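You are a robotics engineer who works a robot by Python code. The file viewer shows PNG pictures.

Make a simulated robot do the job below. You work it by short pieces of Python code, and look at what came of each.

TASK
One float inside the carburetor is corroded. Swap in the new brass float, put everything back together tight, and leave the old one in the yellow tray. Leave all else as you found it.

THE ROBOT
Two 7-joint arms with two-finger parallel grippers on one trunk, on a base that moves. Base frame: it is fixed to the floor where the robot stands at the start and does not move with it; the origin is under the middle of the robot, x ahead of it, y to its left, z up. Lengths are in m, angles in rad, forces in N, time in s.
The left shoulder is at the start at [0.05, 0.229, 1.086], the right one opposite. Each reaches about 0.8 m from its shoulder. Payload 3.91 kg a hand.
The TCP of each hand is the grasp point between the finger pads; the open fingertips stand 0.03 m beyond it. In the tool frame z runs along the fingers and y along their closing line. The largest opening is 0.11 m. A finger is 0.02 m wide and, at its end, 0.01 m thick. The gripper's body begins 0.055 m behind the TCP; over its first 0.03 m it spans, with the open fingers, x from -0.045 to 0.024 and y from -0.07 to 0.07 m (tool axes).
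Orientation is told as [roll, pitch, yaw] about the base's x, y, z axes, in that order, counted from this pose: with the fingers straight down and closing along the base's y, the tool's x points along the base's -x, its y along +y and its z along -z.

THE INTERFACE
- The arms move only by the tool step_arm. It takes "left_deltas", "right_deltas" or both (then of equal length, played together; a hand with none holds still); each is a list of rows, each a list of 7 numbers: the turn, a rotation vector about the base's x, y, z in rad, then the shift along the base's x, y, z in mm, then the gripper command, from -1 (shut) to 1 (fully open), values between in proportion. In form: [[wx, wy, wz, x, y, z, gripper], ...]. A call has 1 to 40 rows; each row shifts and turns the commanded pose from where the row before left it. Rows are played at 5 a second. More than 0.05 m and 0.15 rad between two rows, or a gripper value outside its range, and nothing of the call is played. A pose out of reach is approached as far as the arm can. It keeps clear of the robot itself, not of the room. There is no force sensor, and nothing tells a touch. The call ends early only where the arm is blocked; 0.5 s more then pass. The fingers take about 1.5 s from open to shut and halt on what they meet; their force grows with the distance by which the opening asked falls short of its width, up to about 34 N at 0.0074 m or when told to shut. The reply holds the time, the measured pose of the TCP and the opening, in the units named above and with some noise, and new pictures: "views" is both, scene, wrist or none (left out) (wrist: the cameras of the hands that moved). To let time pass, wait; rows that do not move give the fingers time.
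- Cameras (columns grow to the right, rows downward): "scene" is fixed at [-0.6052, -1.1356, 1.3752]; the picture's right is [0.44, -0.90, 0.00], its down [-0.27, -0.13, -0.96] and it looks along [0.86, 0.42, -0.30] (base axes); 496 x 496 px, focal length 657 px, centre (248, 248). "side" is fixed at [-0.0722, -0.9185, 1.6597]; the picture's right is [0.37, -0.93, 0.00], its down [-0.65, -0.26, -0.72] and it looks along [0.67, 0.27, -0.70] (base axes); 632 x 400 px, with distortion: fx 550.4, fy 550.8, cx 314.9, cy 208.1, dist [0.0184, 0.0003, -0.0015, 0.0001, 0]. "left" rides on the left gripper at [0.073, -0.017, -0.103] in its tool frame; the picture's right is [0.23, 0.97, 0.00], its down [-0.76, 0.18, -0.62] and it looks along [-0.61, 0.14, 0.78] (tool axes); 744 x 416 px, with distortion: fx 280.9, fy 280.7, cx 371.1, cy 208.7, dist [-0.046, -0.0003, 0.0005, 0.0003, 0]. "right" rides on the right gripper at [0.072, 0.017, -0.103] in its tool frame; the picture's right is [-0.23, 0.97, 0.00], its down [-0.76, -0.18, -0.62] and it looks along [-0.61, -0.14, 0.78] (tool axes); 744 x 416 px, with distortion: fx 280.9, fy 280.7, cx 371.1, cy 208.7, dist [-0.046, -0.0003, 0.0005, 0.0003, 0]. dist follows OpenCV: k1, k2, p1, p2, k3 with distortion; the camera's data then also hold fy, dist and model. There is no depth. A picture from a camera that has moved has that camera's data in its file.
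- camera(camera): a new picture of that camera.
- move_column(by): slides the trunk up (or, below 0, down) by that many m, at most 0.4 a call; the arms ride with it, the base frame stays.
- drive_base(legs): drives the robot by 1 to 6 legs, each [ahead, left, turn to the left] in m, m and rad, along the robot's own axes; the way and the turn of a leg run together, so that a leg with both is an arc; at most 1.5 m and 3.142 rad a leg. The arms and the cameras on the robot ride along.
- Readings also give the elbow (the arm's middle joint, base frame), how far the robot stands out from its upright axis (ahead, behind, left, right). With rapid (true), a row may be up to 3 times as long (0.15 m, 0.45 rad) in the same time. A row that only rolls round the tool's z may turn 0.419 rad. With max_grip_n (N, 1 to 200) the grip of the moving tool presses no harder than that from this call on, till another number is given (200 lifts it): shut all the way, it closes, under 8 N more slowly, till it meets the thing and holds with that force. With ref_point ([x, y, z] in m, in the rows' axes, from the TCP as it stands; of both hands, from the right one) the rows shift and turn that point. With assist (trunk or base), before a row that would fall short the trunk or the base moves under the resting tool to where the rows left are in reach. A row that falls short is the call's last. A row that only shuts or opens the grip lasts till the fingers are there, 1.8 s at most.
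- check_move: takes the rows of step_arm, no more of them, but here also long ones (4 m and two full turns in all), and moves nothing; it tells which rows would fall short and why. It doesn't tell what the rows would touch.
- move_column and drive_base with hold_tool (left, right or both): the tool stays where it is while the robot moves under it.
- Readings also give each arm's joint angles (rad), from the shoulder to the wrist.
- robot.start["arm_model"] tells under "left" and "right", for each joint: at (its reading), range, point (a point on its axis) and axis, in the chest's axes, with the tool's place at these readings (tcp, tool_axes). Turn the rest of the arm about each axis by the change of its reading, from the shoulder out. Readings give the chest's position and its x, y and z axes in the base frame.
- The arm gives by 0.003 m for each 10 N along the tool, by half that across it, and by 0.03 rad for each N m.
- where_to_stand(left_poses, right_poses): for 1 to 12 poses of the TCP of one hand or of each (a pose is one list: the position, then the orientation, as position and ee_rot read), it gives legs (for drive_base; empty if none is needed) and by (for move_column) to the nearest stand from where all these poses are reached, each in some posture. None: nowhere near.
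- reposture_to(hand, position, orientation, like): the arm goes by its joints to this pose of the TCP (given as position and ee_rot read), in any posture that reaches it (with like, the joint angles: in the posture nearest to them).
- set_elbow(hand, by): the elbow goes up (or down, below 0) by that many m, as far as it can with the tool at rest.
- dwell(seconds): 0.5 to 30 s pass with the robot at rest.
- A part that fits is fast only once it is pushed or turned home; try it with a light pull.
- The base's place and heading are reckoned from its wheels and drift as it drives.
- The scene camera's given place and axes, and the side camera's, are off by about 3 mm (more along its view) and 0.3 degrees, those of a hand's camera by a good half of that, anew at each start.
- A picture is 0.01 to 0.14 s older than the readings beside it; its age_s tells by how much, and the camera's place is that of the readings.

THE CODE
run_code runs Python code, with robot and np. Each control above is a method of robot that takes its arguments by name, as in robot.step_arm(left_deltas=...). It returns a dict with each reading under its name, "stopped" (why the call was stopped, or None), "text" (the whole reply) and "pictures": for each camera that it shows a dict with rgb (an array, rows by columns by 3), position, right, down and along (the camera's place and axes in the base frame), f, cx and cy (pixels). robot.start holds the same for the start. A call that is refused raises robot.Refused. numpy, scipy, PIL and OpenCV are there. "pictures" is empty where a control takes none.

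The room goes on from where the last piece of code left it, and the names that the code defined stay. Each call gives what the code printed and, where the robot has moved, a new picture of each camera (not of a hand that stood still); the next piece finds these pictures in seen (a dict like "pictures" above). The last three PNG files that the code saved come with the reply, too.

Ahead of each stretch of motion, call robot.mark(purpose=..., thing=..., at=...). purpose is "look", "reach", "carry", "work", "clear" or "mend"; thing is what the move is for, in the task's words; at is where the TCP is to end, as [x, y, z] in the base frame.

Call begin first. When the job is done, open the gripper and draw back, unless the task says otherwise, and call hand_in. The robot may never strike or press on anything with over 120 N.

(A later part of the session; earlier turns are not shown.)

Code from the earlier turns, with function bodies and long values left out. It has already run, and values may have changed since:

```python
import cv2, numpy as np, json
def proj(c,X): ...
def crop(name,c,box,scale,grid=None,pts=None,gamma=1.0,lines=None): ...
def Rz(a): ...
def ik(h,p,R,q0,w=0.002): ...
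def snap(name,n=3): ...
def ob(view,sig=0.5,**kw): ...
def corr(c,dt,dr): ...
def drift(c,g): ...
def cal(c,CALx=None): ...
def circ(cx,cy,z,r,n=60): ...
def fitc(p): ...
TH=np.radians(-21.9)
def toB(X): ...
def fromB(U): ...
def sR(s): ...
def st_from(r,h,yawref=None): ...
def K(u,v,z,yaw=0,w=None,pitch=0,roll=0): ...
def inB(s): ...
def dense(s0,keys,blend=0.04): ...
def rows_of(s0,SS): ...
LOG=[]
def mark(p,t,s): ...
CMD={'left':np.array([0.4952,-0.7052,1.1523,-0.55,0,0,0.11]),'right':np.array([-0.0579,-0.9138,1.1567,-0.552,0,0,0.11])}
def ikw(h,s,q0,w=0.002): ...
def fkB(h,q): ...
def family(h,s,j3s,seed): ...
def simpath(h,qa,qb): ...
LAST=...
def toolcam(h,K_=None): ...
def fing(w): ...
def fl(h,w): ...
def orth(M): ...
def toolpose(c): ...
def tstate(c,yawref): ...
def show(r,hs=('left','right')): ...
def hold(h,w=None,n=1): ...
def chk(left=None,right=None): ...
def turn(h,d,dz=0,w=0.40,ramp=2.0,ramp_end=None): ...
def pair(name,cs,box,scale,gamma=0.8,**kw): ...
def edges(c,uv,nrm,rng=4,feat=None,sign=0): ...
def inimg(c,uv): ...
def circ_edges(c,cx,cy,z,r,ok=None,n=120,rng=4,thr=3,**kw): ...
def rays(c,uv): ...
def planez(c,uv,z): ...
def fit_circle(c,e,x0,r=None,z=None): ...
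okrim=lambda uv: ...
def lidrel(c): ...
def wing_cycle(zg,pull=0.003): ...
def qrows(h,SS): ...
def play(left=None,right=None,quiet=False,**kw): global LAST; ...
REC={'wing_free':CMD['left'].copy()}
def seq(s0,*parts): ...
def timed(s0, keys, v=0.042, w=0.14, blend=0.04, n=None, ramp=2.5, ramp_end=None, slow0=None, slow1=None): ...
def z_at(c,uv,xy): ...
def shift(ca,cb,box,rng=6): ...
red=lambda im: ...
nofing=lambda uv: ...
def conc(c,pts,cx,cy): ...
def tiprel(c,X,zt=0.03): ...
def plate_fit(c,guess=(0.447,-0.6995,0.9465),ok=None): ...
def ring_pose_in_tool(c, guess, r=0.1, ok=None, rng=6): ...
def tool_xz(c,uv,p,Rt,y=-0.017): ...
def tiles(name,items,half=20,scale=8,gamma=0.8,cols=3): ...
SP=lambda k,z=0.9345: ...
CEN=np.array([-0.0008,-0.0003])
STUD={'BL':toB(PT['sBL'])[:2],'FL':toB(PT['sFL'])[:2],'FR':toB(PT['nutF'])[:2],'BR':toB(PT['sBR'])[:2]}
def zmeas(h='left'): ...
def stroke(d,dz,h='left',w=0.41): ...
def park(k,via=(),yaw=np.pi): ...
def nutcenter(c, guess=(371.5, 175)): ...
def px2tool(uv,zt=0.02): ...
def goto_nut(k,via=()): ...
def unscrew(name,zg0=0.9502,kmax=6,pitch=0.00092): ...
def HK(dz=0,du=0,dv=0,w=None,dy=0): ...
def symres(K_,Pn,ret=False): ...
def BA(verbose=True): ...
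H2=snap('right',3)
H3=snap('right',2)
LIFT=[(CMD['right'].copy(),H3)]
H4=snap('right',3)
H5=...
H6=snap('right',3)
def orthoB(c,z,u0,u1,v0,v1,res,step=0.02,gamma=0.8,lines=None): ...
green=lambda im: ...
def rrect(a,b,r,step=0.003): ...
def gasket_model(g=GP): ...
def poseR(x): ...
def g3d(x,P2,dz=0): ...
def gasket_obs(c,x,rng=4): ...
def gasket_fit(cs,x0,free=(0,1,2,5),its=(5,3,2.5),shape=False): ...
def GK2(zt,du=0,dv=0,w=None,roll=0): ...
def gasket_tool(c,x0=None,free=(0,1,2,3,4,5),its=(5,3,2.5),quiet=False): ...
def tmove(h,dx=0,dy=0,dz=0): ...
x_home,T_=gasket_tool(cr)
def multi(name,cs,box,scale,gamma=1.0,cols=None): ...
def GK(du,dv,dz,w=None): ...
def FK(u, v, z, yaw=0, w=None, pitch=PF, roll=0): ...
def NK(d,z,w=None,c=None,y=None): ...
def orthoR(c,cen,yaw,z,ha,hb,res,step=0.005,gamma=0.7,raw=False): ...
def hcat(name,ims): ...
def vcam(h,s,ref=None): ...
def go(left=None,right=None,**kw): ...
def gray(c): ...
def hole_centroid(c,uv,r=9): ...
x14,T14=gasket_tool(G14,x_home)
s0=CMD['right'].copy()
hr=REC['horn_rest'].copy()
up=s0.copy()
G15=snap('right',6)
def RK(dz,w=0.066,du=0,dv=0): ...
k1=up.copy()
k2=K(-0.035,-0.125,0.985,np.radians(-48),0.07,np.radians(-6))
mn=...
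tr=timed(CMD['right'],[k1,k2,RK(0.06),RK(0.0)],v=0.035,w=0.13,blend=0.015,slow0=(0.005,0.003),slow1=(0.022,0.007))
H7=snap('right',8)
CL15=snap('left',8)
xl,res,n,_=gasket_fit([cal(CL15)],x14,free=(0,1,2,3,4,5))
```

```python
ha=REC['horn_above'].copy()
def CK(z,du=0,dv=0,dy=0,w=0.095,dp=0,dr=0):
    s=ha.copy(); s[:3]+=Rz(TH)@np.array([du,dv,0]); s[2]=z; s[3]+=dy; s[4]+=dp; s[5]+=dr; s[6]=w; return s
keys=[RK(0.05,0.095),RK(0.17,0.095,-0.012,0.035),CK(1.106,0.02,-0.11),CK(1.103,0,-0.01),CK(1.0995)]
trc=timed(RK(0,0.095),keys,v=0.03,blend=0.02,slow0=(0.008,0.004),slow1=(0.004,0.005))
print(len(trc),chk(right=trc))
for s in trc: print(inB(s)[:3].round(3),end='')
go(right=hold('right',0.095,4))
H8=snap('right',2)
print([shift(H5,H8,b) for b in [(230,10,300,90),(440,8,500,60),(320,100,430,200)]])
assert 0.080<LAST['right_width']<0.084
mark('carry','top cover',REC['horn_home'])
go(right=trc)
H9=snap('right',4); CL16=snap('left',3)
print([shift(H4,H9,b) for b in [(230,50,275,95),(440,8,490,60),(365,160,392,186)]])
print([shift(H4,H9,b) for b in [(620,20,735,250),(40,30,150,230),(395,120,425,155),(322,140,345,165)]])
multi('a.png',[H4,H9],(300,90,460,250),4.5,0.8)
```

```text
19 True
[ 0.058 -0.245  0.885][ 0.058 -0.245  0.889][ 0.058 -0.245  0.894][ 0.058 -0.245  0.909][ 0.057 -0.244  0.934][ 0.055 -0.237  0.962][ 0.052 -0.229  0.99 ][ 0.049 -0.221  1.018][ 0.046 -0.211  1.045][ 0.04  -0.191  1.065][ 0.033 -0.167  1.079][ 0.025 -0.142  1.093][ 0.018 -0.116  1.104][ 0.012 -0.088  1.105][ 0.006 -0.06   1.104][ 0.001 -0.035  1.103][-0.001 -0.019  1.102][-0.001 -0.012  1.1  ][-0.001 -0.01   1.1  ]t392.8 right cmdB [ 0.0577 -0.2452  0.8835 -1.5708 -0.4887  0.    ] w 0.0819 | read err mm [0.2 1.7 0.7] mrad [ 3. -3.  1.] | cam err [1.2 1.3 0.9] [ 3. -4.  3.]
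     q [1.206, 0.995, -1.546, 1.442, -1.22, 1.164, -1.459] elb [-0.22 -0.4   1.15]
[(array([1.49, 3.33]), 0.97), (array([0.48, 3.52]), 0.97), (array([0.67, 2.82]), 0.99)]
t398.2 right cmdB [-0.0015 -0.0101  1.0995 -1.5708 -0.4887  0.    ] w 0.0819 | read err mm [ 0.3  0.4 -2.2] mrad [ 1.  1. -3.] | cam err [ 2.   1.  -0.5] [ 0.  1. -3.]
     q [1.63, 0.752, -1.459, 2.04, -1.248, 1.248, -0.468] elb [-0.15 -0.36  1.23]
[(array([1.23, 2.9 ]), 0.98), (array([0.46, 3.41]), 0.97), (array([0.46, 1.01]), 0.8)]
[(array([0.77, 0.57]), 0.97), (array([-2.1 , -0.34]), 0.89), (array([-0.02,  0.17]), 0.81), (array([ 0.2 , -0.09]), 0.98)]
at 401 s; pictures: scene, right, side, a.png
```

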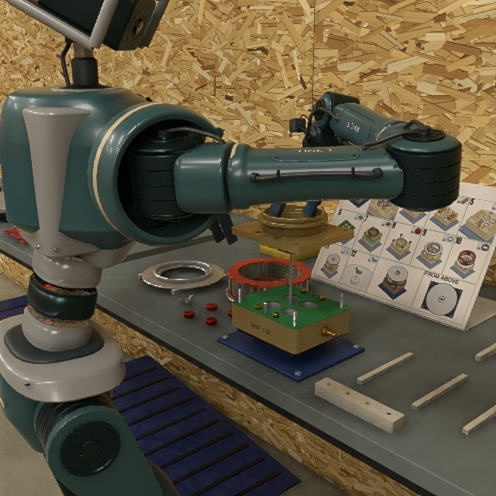

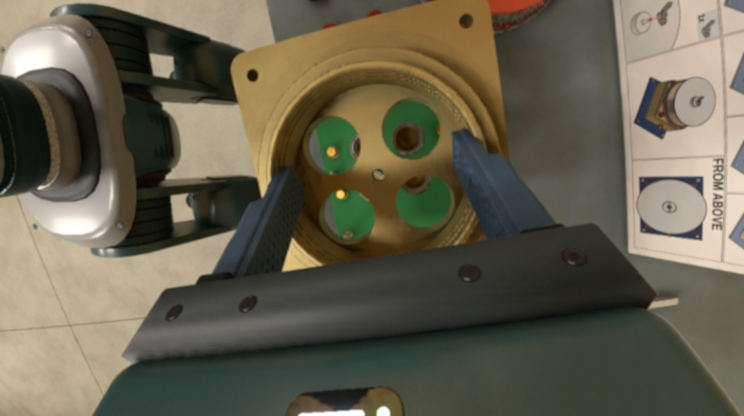

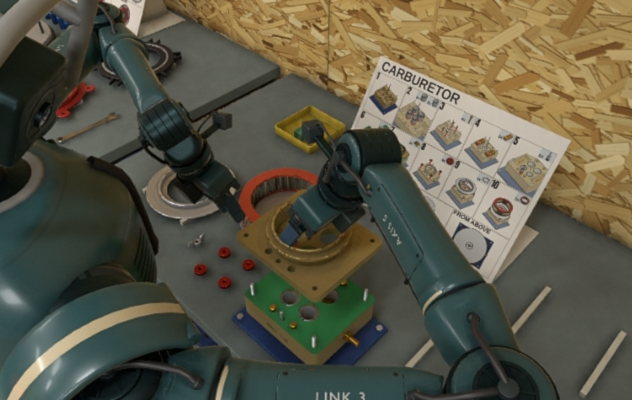

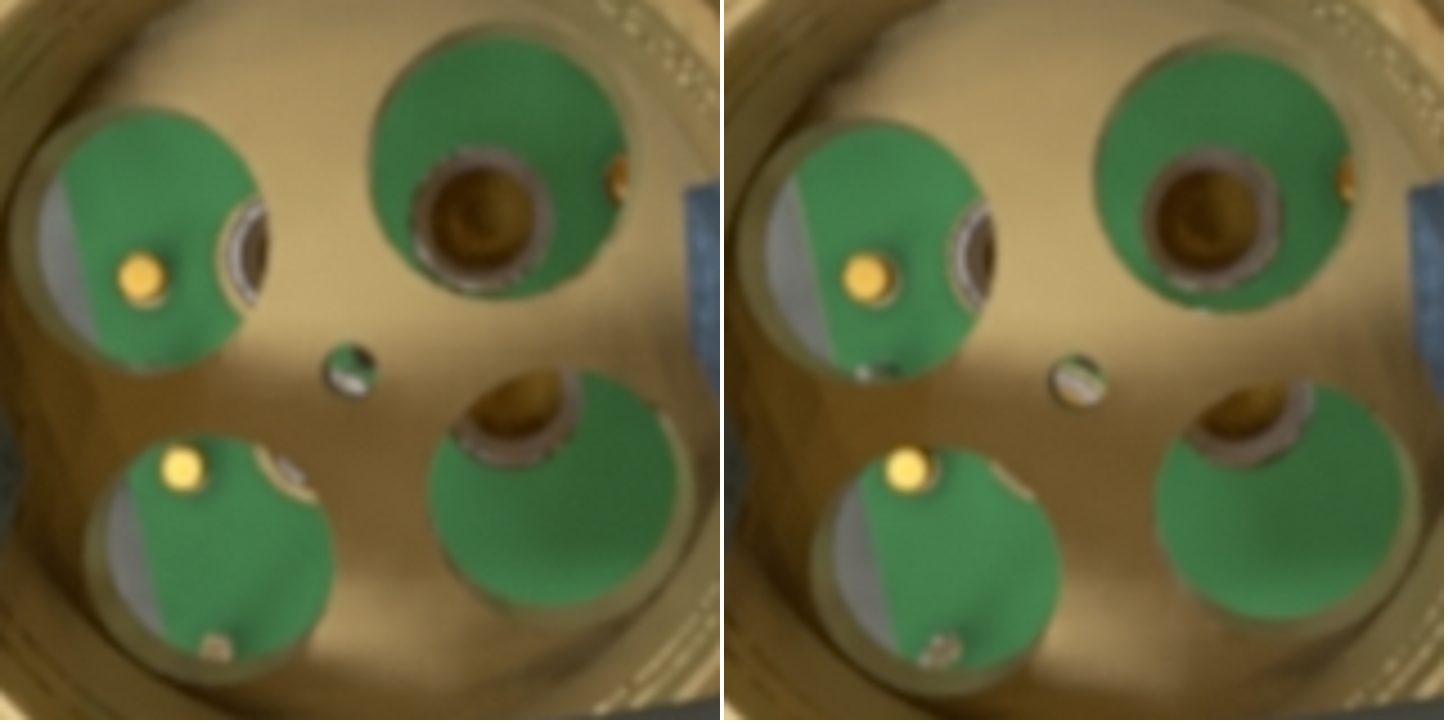

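```python
Ls=[H2]+[l[1] for l in LIFT]+[H9]
multi('a.png',Ls,(358,153,398,193),9,0.8,cols=4)
multi('b.png',Ls,(232,52,272,92),9,0.8,cols=4)
multi('c.png',Ls,(446,0,486,40),9,0.8,cols=4)
print([round(l[0][2],4) for l in LIFT])
```

```text
[np.float64(0.9695), np.float64(0.9995), np.float64(1.0495), np.float64(1.0745), np.float64(1.0995)]
at 401 s; pictures: a.png, b.png, c.png
```

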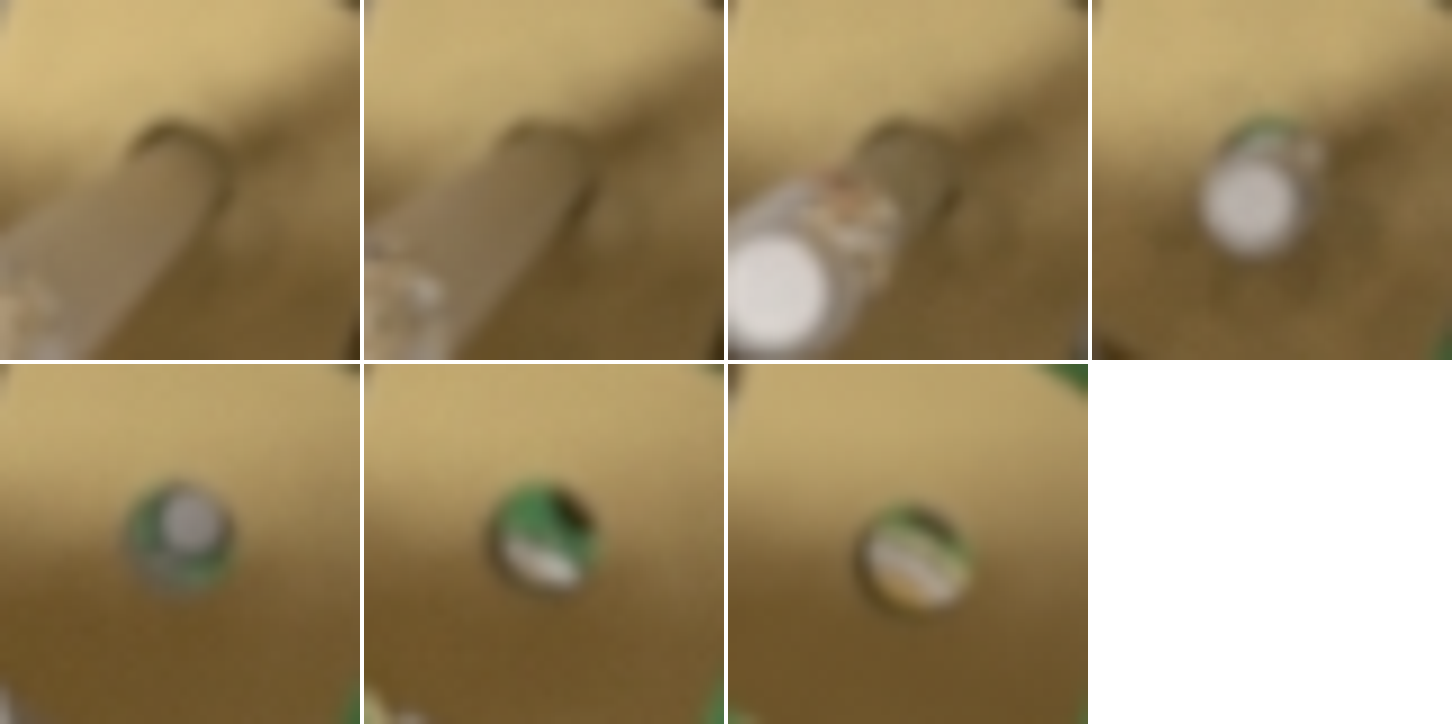

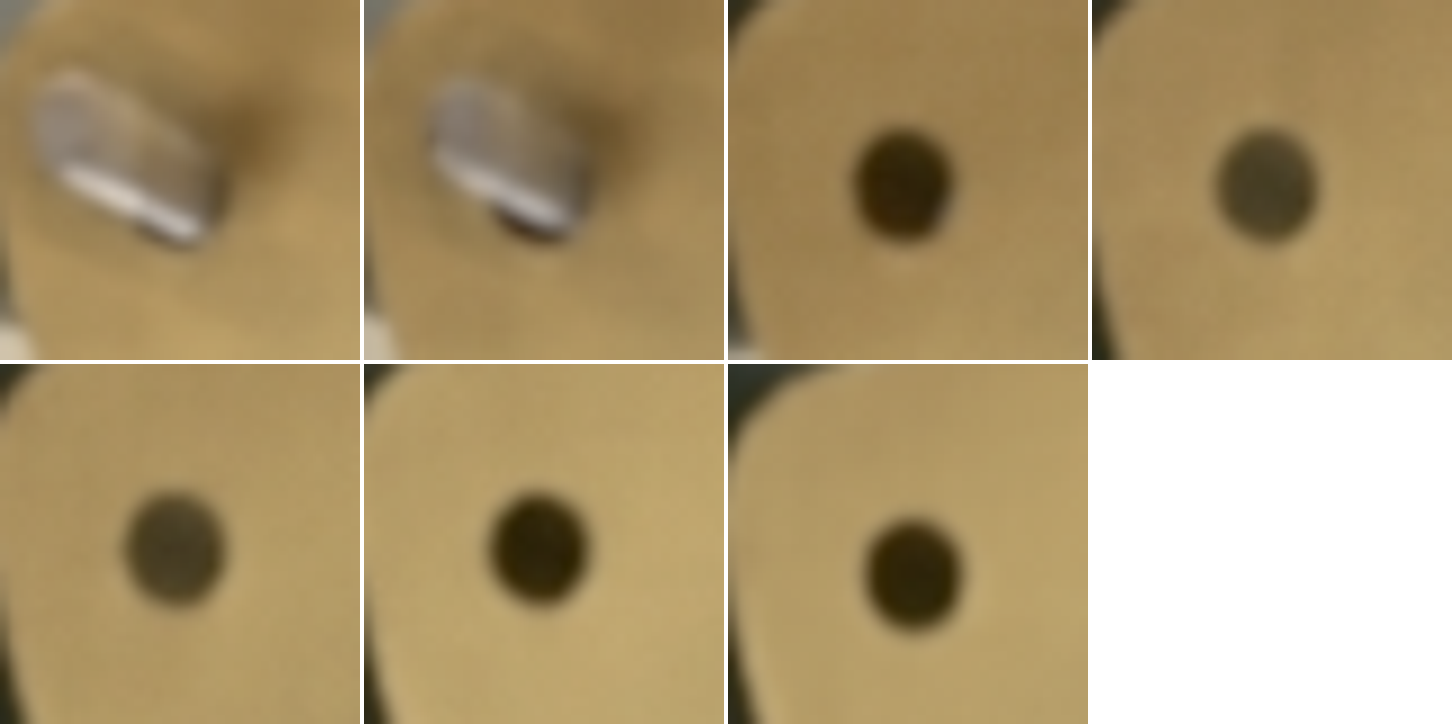

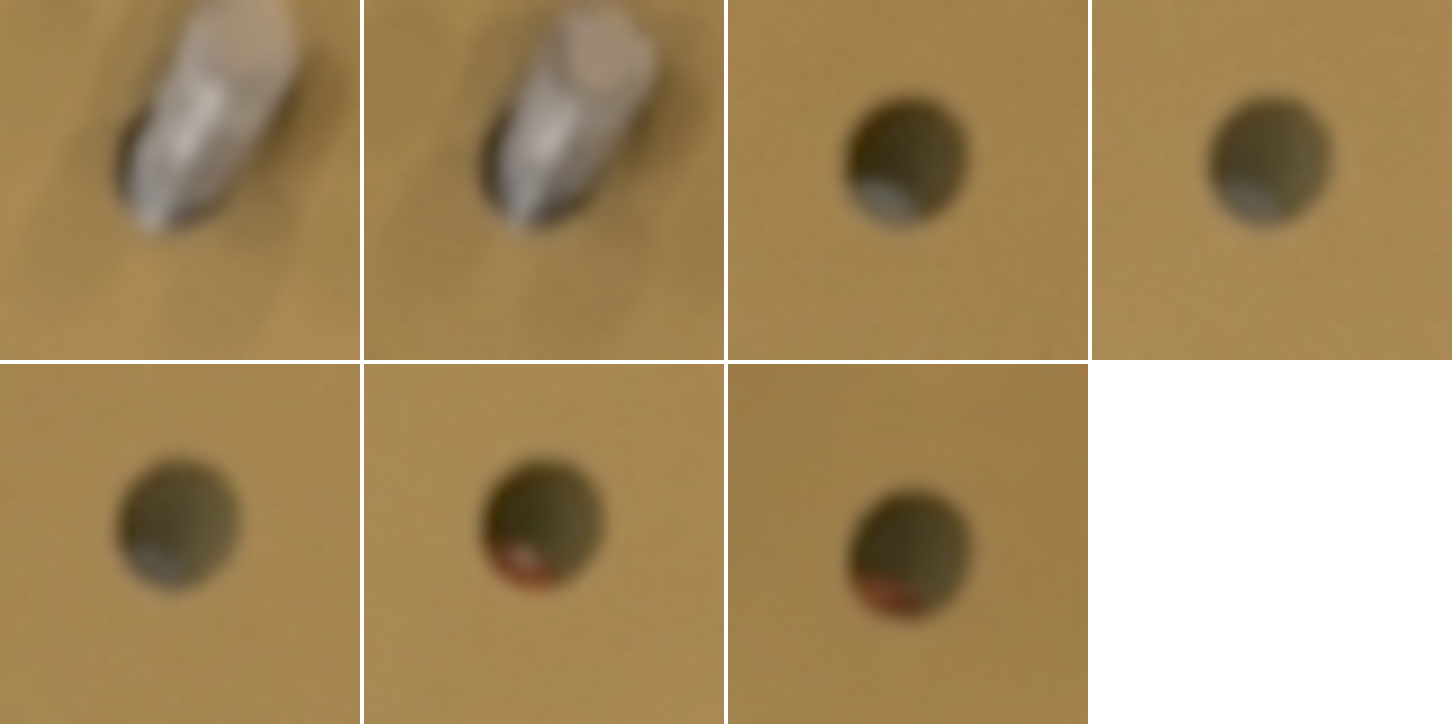

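```python
tr=timed(CMD['right'],[CK(1.0855,0,0.00166)],v=0.005,ramp=1.5)
go(right=tr)
H10=snap('right',4)
multi('a.png',[LIFT[2][1],LIFT[3][1],H10],(363,158,393,188),16,0.8)
print([shift(H9,H10,b) for b in [(230,50,275,95),(440,8,490,60)]])
```

```text
t404.7 right cmdB [-0.0015 -0.0084  1.0855 -1.5708 -0.4887  0.    ] w 0.0819 | read err mm [ 1.2  0.8 -1.6] mrad [ 0. -1.  0.] | cam err [-0.2  0.2 -1.7] [ 1. -1. -2.]
     q [1.604, 0.752, -1.475, 2.049, -1.281, 1.225, -0.469] elb [-0.15 -0.36  1.22]
[(array([-0.09, -0.04]), 0.99), (array([ 0.07, -0.43]), 0.94)]
at 406 s; pictures: scene, right, side, a.png
```

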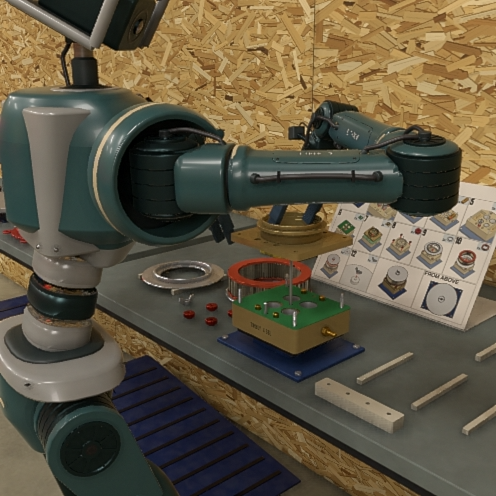

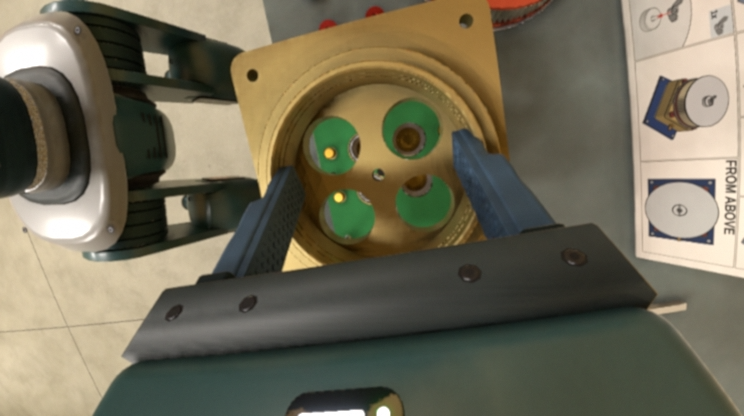

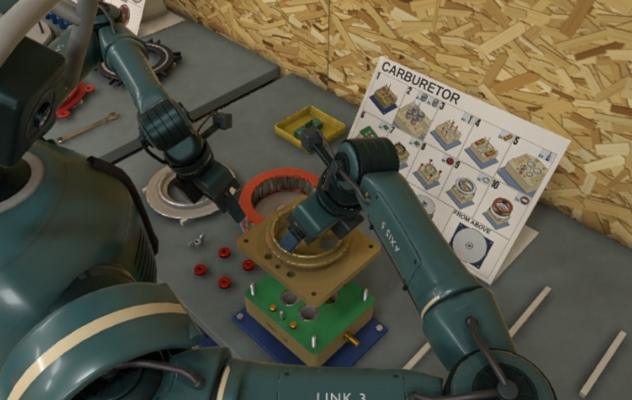

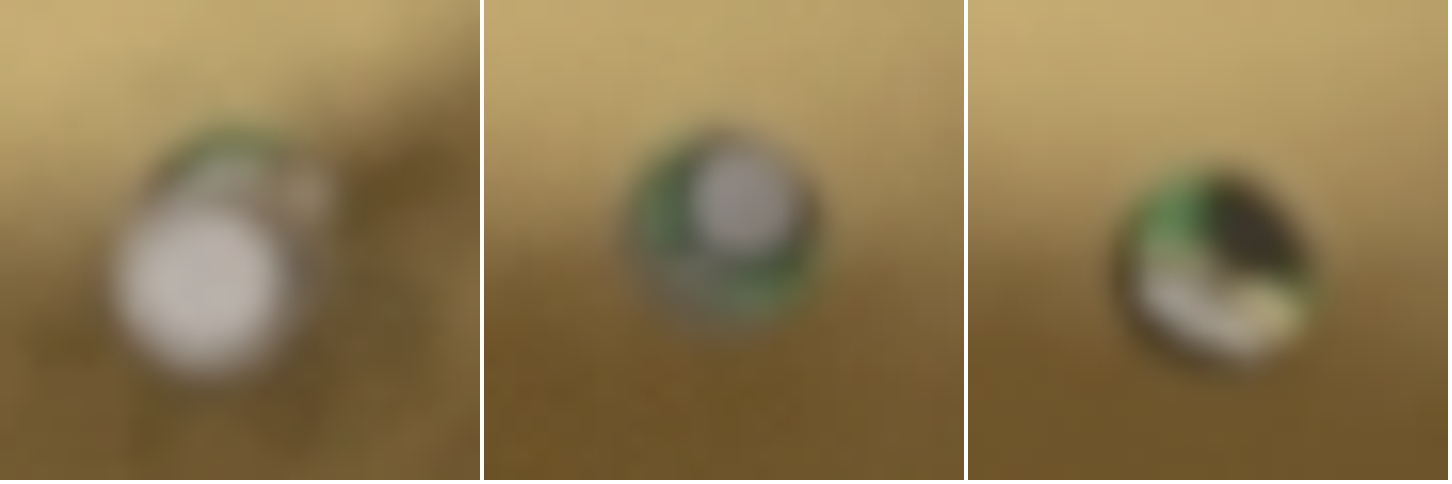

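```python
tr=timed(CMD['right'],[CK(1.0835,0.0003,0.0016),CK(1.0745,0.0003,0.0016)],v=0.002,ramp=1,blend=0.001)
go(right=tr)
H11=snap('right',4)
multi('a.png',[LIFT[2][1],LIFT[3][1],H11],(363,158,393,188),16,0.8)
print([shift(H9,H11,b) for b in [(230,50,275,95),(440,8,490,60)]])
```

```text
t410.2 right cmdB [-0.0012 -0.0085  1.0745 -1.5708 -0.4887  0.    ] w 0.0819 | read err mm [ 1.1  0.1 -3. ] mrad [ 1.  2. -2.] | cam err [ 1.4  1.  -1.8] [ 1. -0. -1.]
     q [1.581, 0.752, -1.489, 2.049, -1.304, 1.21, -0.475] elb [-0.15 -0.36  1.22]
[(array([-0.15, -0.08]), 0.98), (array([-0.13, -0.2 ]), 0.98)]
at 412 s; pictures: scene, right, side, a.png
```

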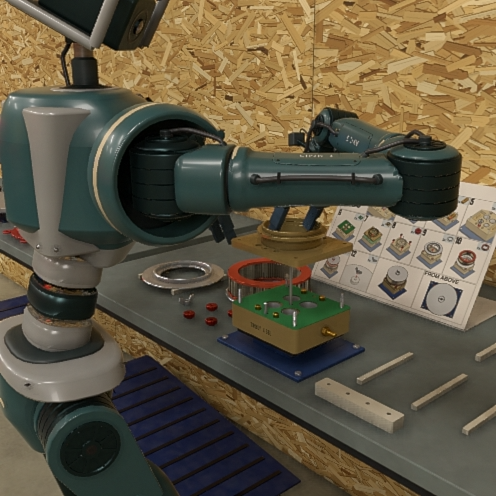

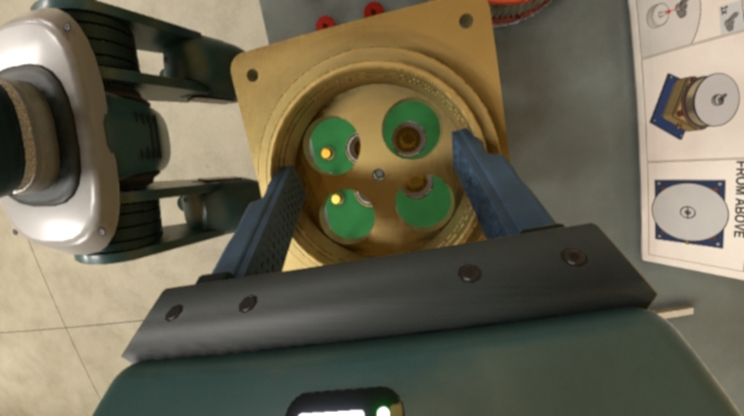

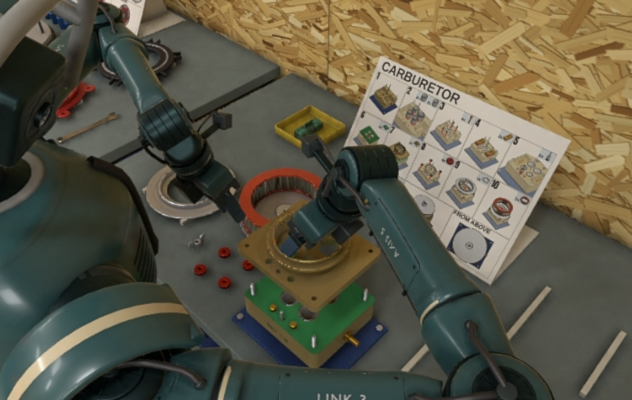

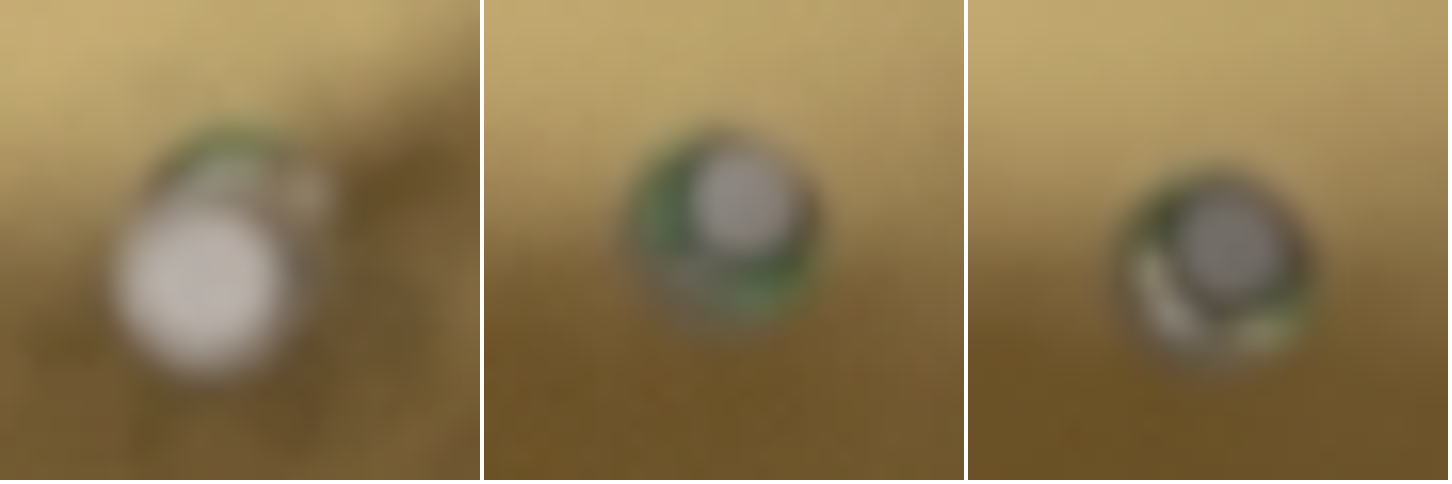

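```python
tr=timed(CMD['right'],[CK(0.9935,0.0001,0.0016)],v=0.008,ramp=2,ramp_end=2.5)
go(right=tr)
H12=snap('right',4); CL17=snap('left',4)
multi('a.png',[LIFT[1][1],H12],(300,100,460,250),4.5,0.8)
print([shift(H9,H12,b) for b in [(230,50,275,95),(440,8,490,60)]])
multi('b.png',[CL15,CL17],(440,40,660,260),3.3,0.8)
```

```text
t417.1 right cmdB [-0.0014 -0.0085  0.9935 -1.5708 -0.4887  0.    ] w 0.0819 | read err mm [ 0.6  1.3 -2.9] mrad [ 2. -0. -2.] | cam err [ 0.1  1.4 -2.1] [ 2. -0. -2.]
     q [1.424, 0.75, -1.583, 2.04, -1.484, 1.086, -0.513] elb [-0.15 -0.36  1.18]
[(array([-0.22, -0.68]), 0.87), (array([ 0.  , -0.46]), 0.96)]
at 420 s; pictures: scene, right, side, a.png, b.png
```

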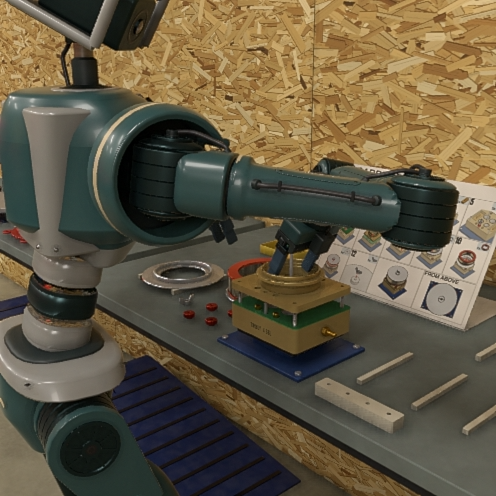

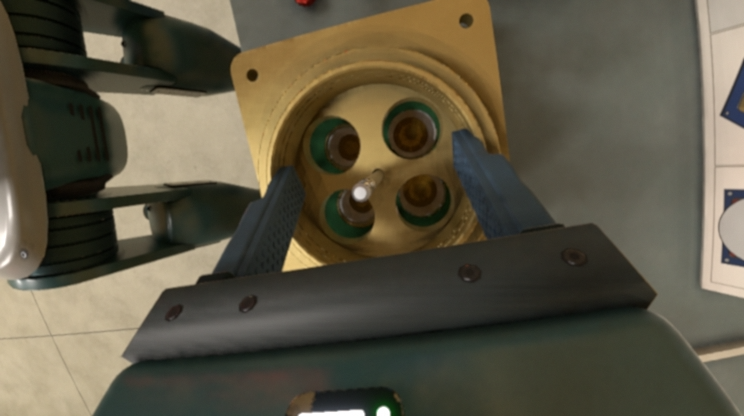

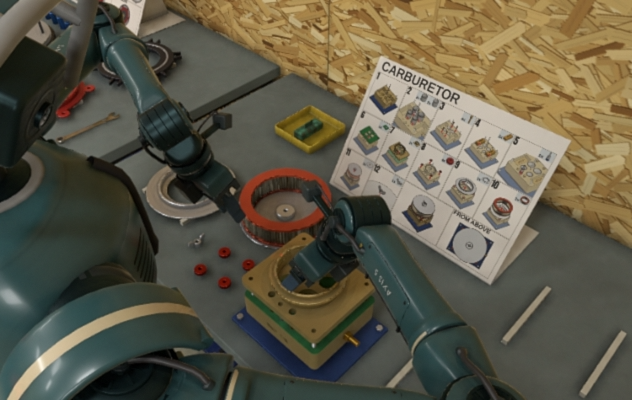

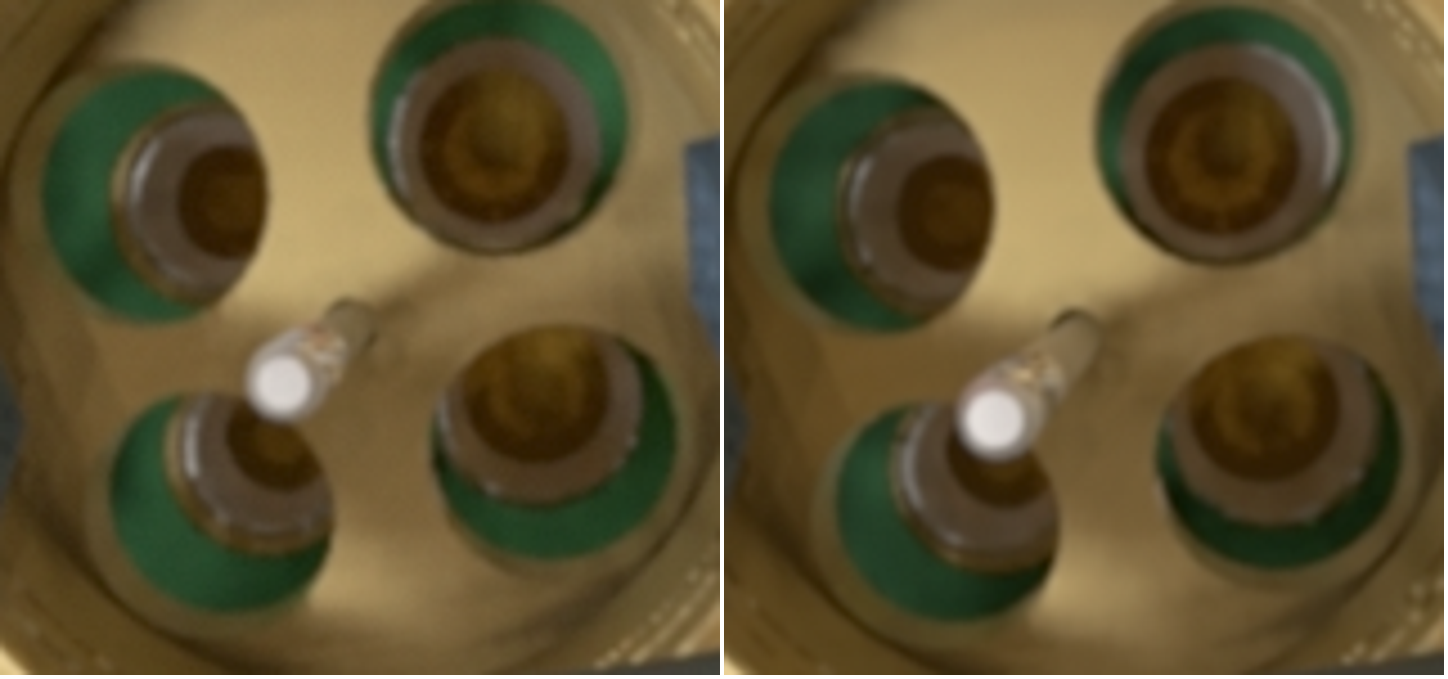

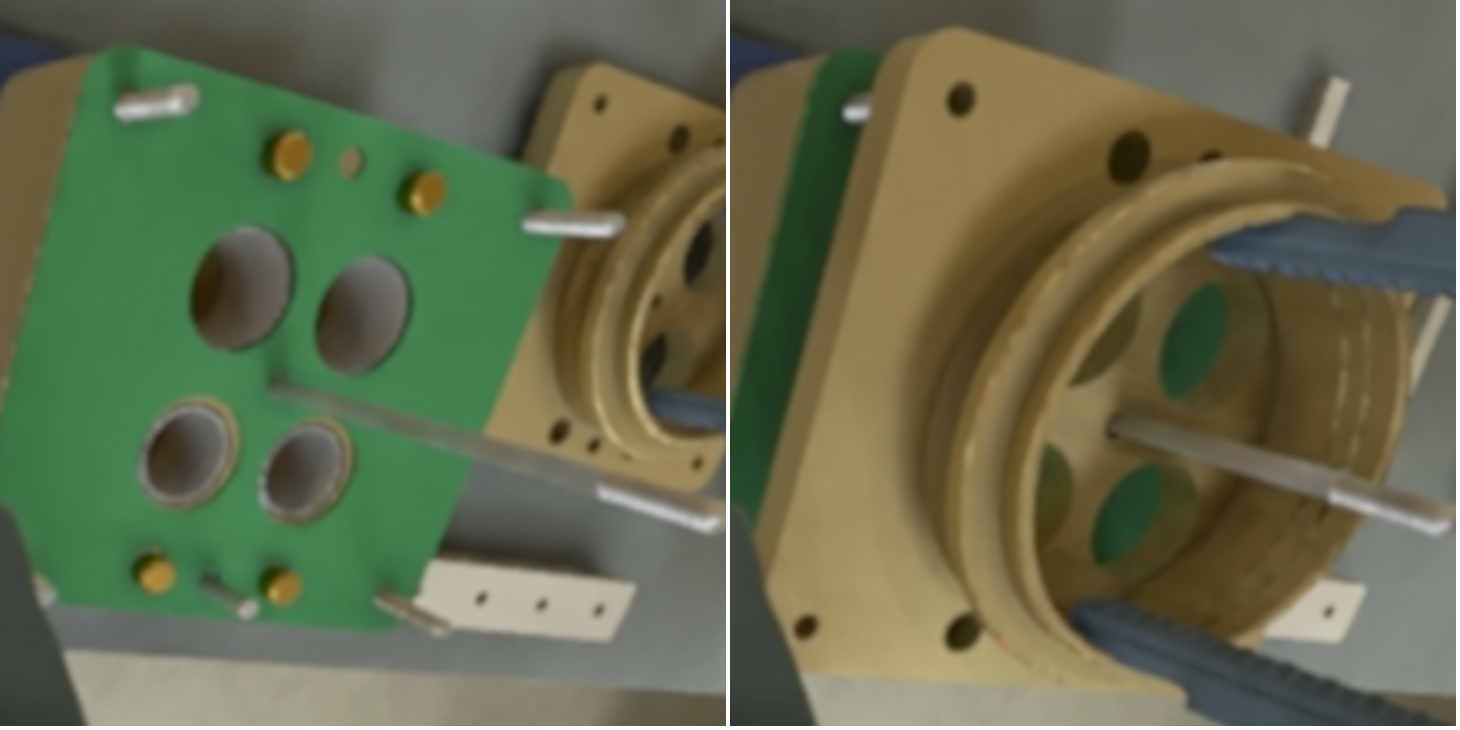

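```python
print([shift(CL15,CL17,b) for b in [(405,40,440,70),(255,95,350,125),(200,8,400,50)]])
def pnp_adj(c,cref,boxes):
    # small rotation of the camera from shifts of still features
    d=np.array([shift(cref,c,b)[0] for b in boxes]); return d
cc=cal(CL15)
ax=lambda k,zs:proj(cc,fromB(np.array([[*STUD[k],z] for z in zs])))
print(ax('BL',(0.908,0.9333,0.948,0.95)),ax('FL',(0.908,0.9333,0.948,0.95)))
crop('a.png',CL15,(465,45,525,90),12,5,pts=ax('BL',(0.908,0.9333,0.949)))
crop('b.png',CL17,(465,45,525,90),12,5,pts=ax('BL',(0.908,0.9333,0.949)))
crop('c.png',CL17,(435,205,495,250),12,5,pts=ax('FL',(0.908,0.9333,0.949)))
```

```text
[(array([-0.02,  0.43]), 0.97), (array([-0.36,  0.43]), 0.95), (array([-0.31,  0.47]), 0.88)]
[[478.4344  70.3359]
 [497.1185  67.5135]
 [509.9063  65.6179]
 [511.7759  65.3433]] [[441.5761 209.0695]
 [454.1075 219.3786]
 [462.4886 226.2839]
 [463.7011 227.2836]]
at 420 s; pictures: a.png, b.png, c.png
```

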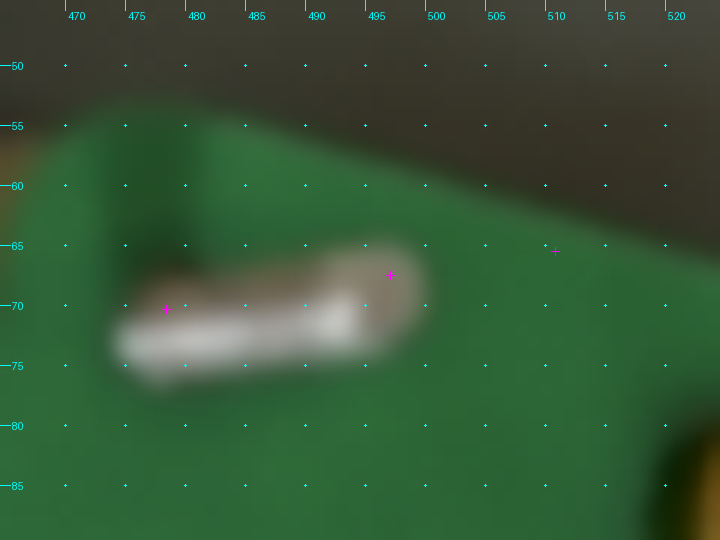

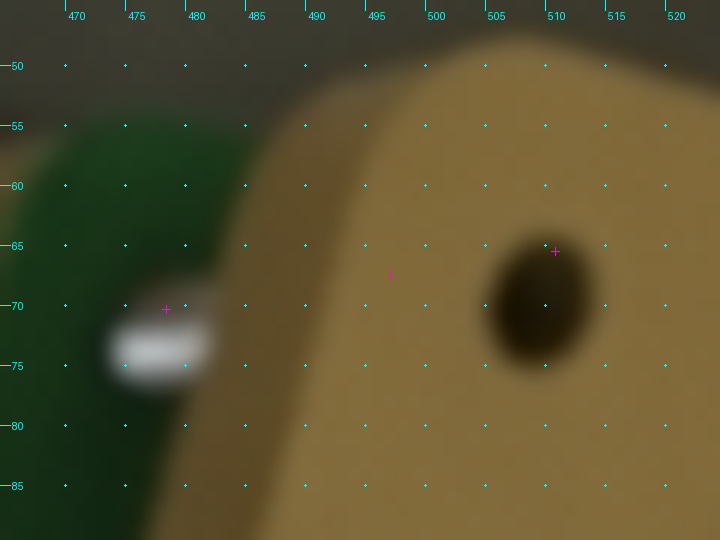

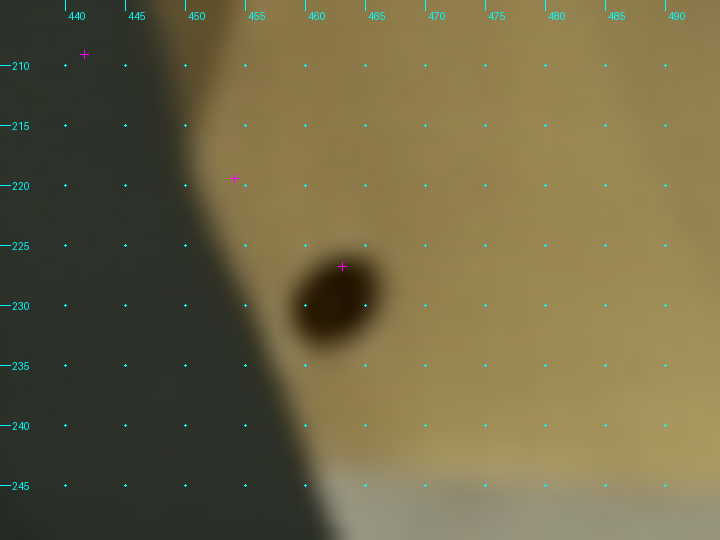

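```python
tr=timed(CMD['right'],[CK(0.992,0.0006,0.0015,-0.002),CK(0.9835,0.0006,0.0015,-0.002)],v=0.0017,ramp=1,blend=0.001)
go(right=tr)
H13=snap('right',4); CL18=snap('left',3)
print([shift(H9,H13,b) for b in [(320,105,440,160)]])
multi('a.png',[H12,H13],(232,52,272,92),12,0.8)
multi('b.png',[H12,H13],(446,0,486,40),12,0.8)
```

```text
t424.1 right cmdB [-0.0009 -0.0086  0.9835 -1.5728 -0.4887  0.    ] w 0.0819 | read err mm [-0.8  1.3 -2.8] mrad [ 4. -0. -2.] | cam err [-0.   0.4 -3.4] [ 0.  1. -4.]
     q [1.405, 0.747, -1.593, 2.032, -1.503, 1.072, -0.52] elb [-0.15 -0.36  1.17]
[(array([0.04, 0.16]), 0.6)]
at 427 s; pictures: scene, right, side, a.png, b.png
```

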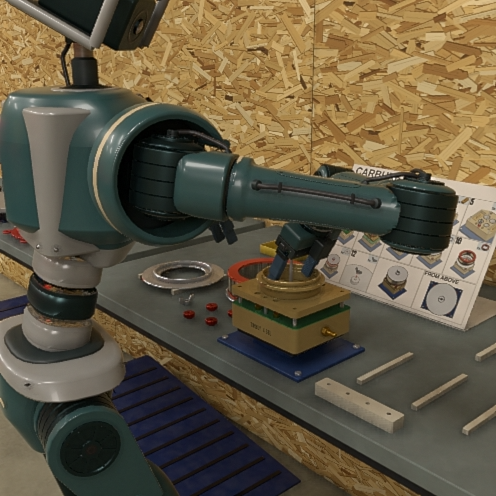

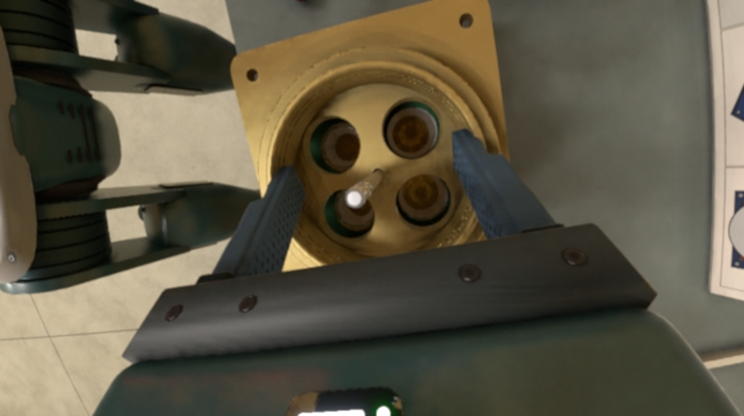

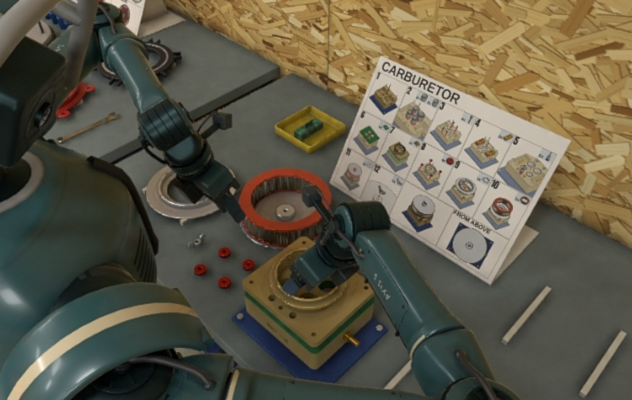

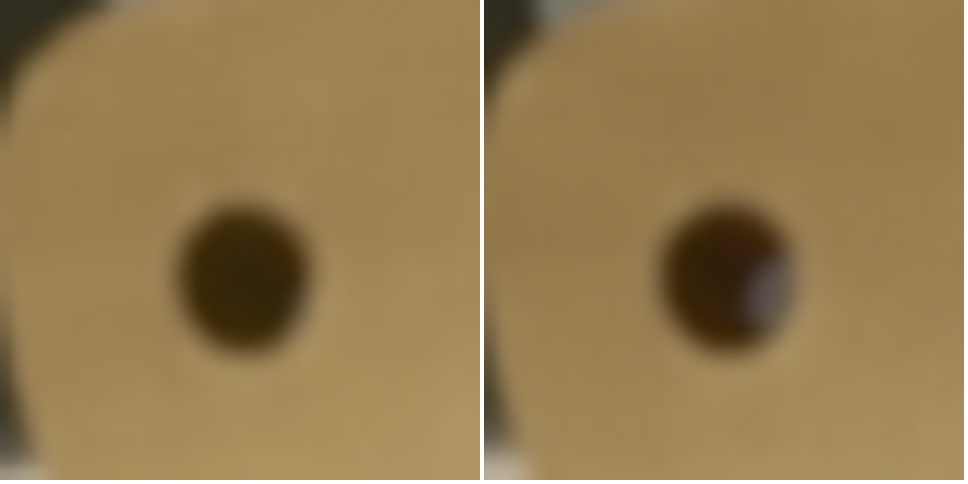

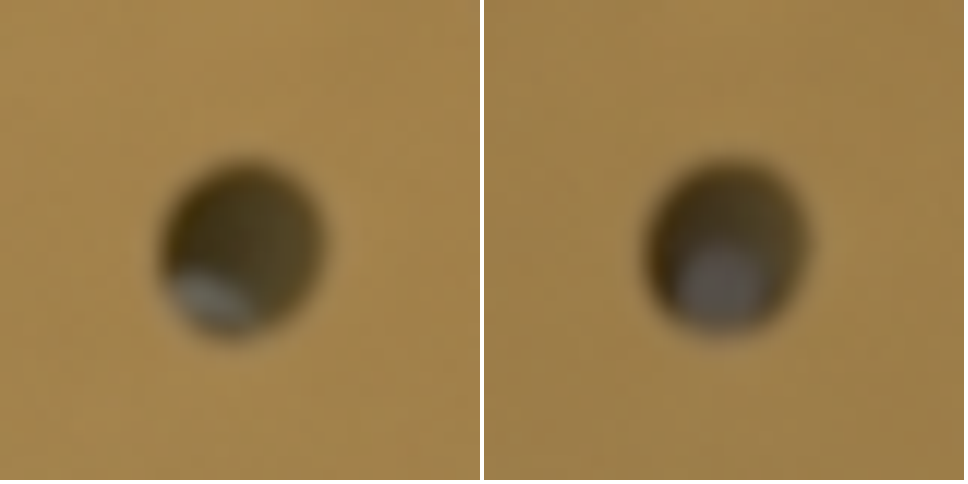

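```python
tr=timed(CMD['right'],[CK(0.9618,0.0006,0.0015,-0.002)],v=0.0028,ramp=1.5,ramp_end=2)
go(right=tr)
H14=snap('right',4); CL19=snap('left',3); csn=snap('scene',4)
multi('a.png',[H2,H14],(200,0,560,280),2,0.8)
crop('b.png',csn,(215,255,375,375),8,10,gamma=0.8)
crop('c.png',CL19,(400,30,680,270),4,20,gamma=0.8)
```

```text
t431.2 right cmdB [-0.0009 -0.0086  0.9618 -1.5728 -0.4887  0.    ] w 0.0819 | read err mm [-0.2  0.4 -0.7] mrad [5. 1. 1.] | cam err [0.5 1.5 0.8] [ 5. -1.  3.]
     q [1.372, 0.742, -1.63, 2.012, -1.548, 1.028, -0.534] elb [-0.15 -0.35  1.17]
at 436 s; pictures: scene, right, side, a.png, b.png, c.png
```

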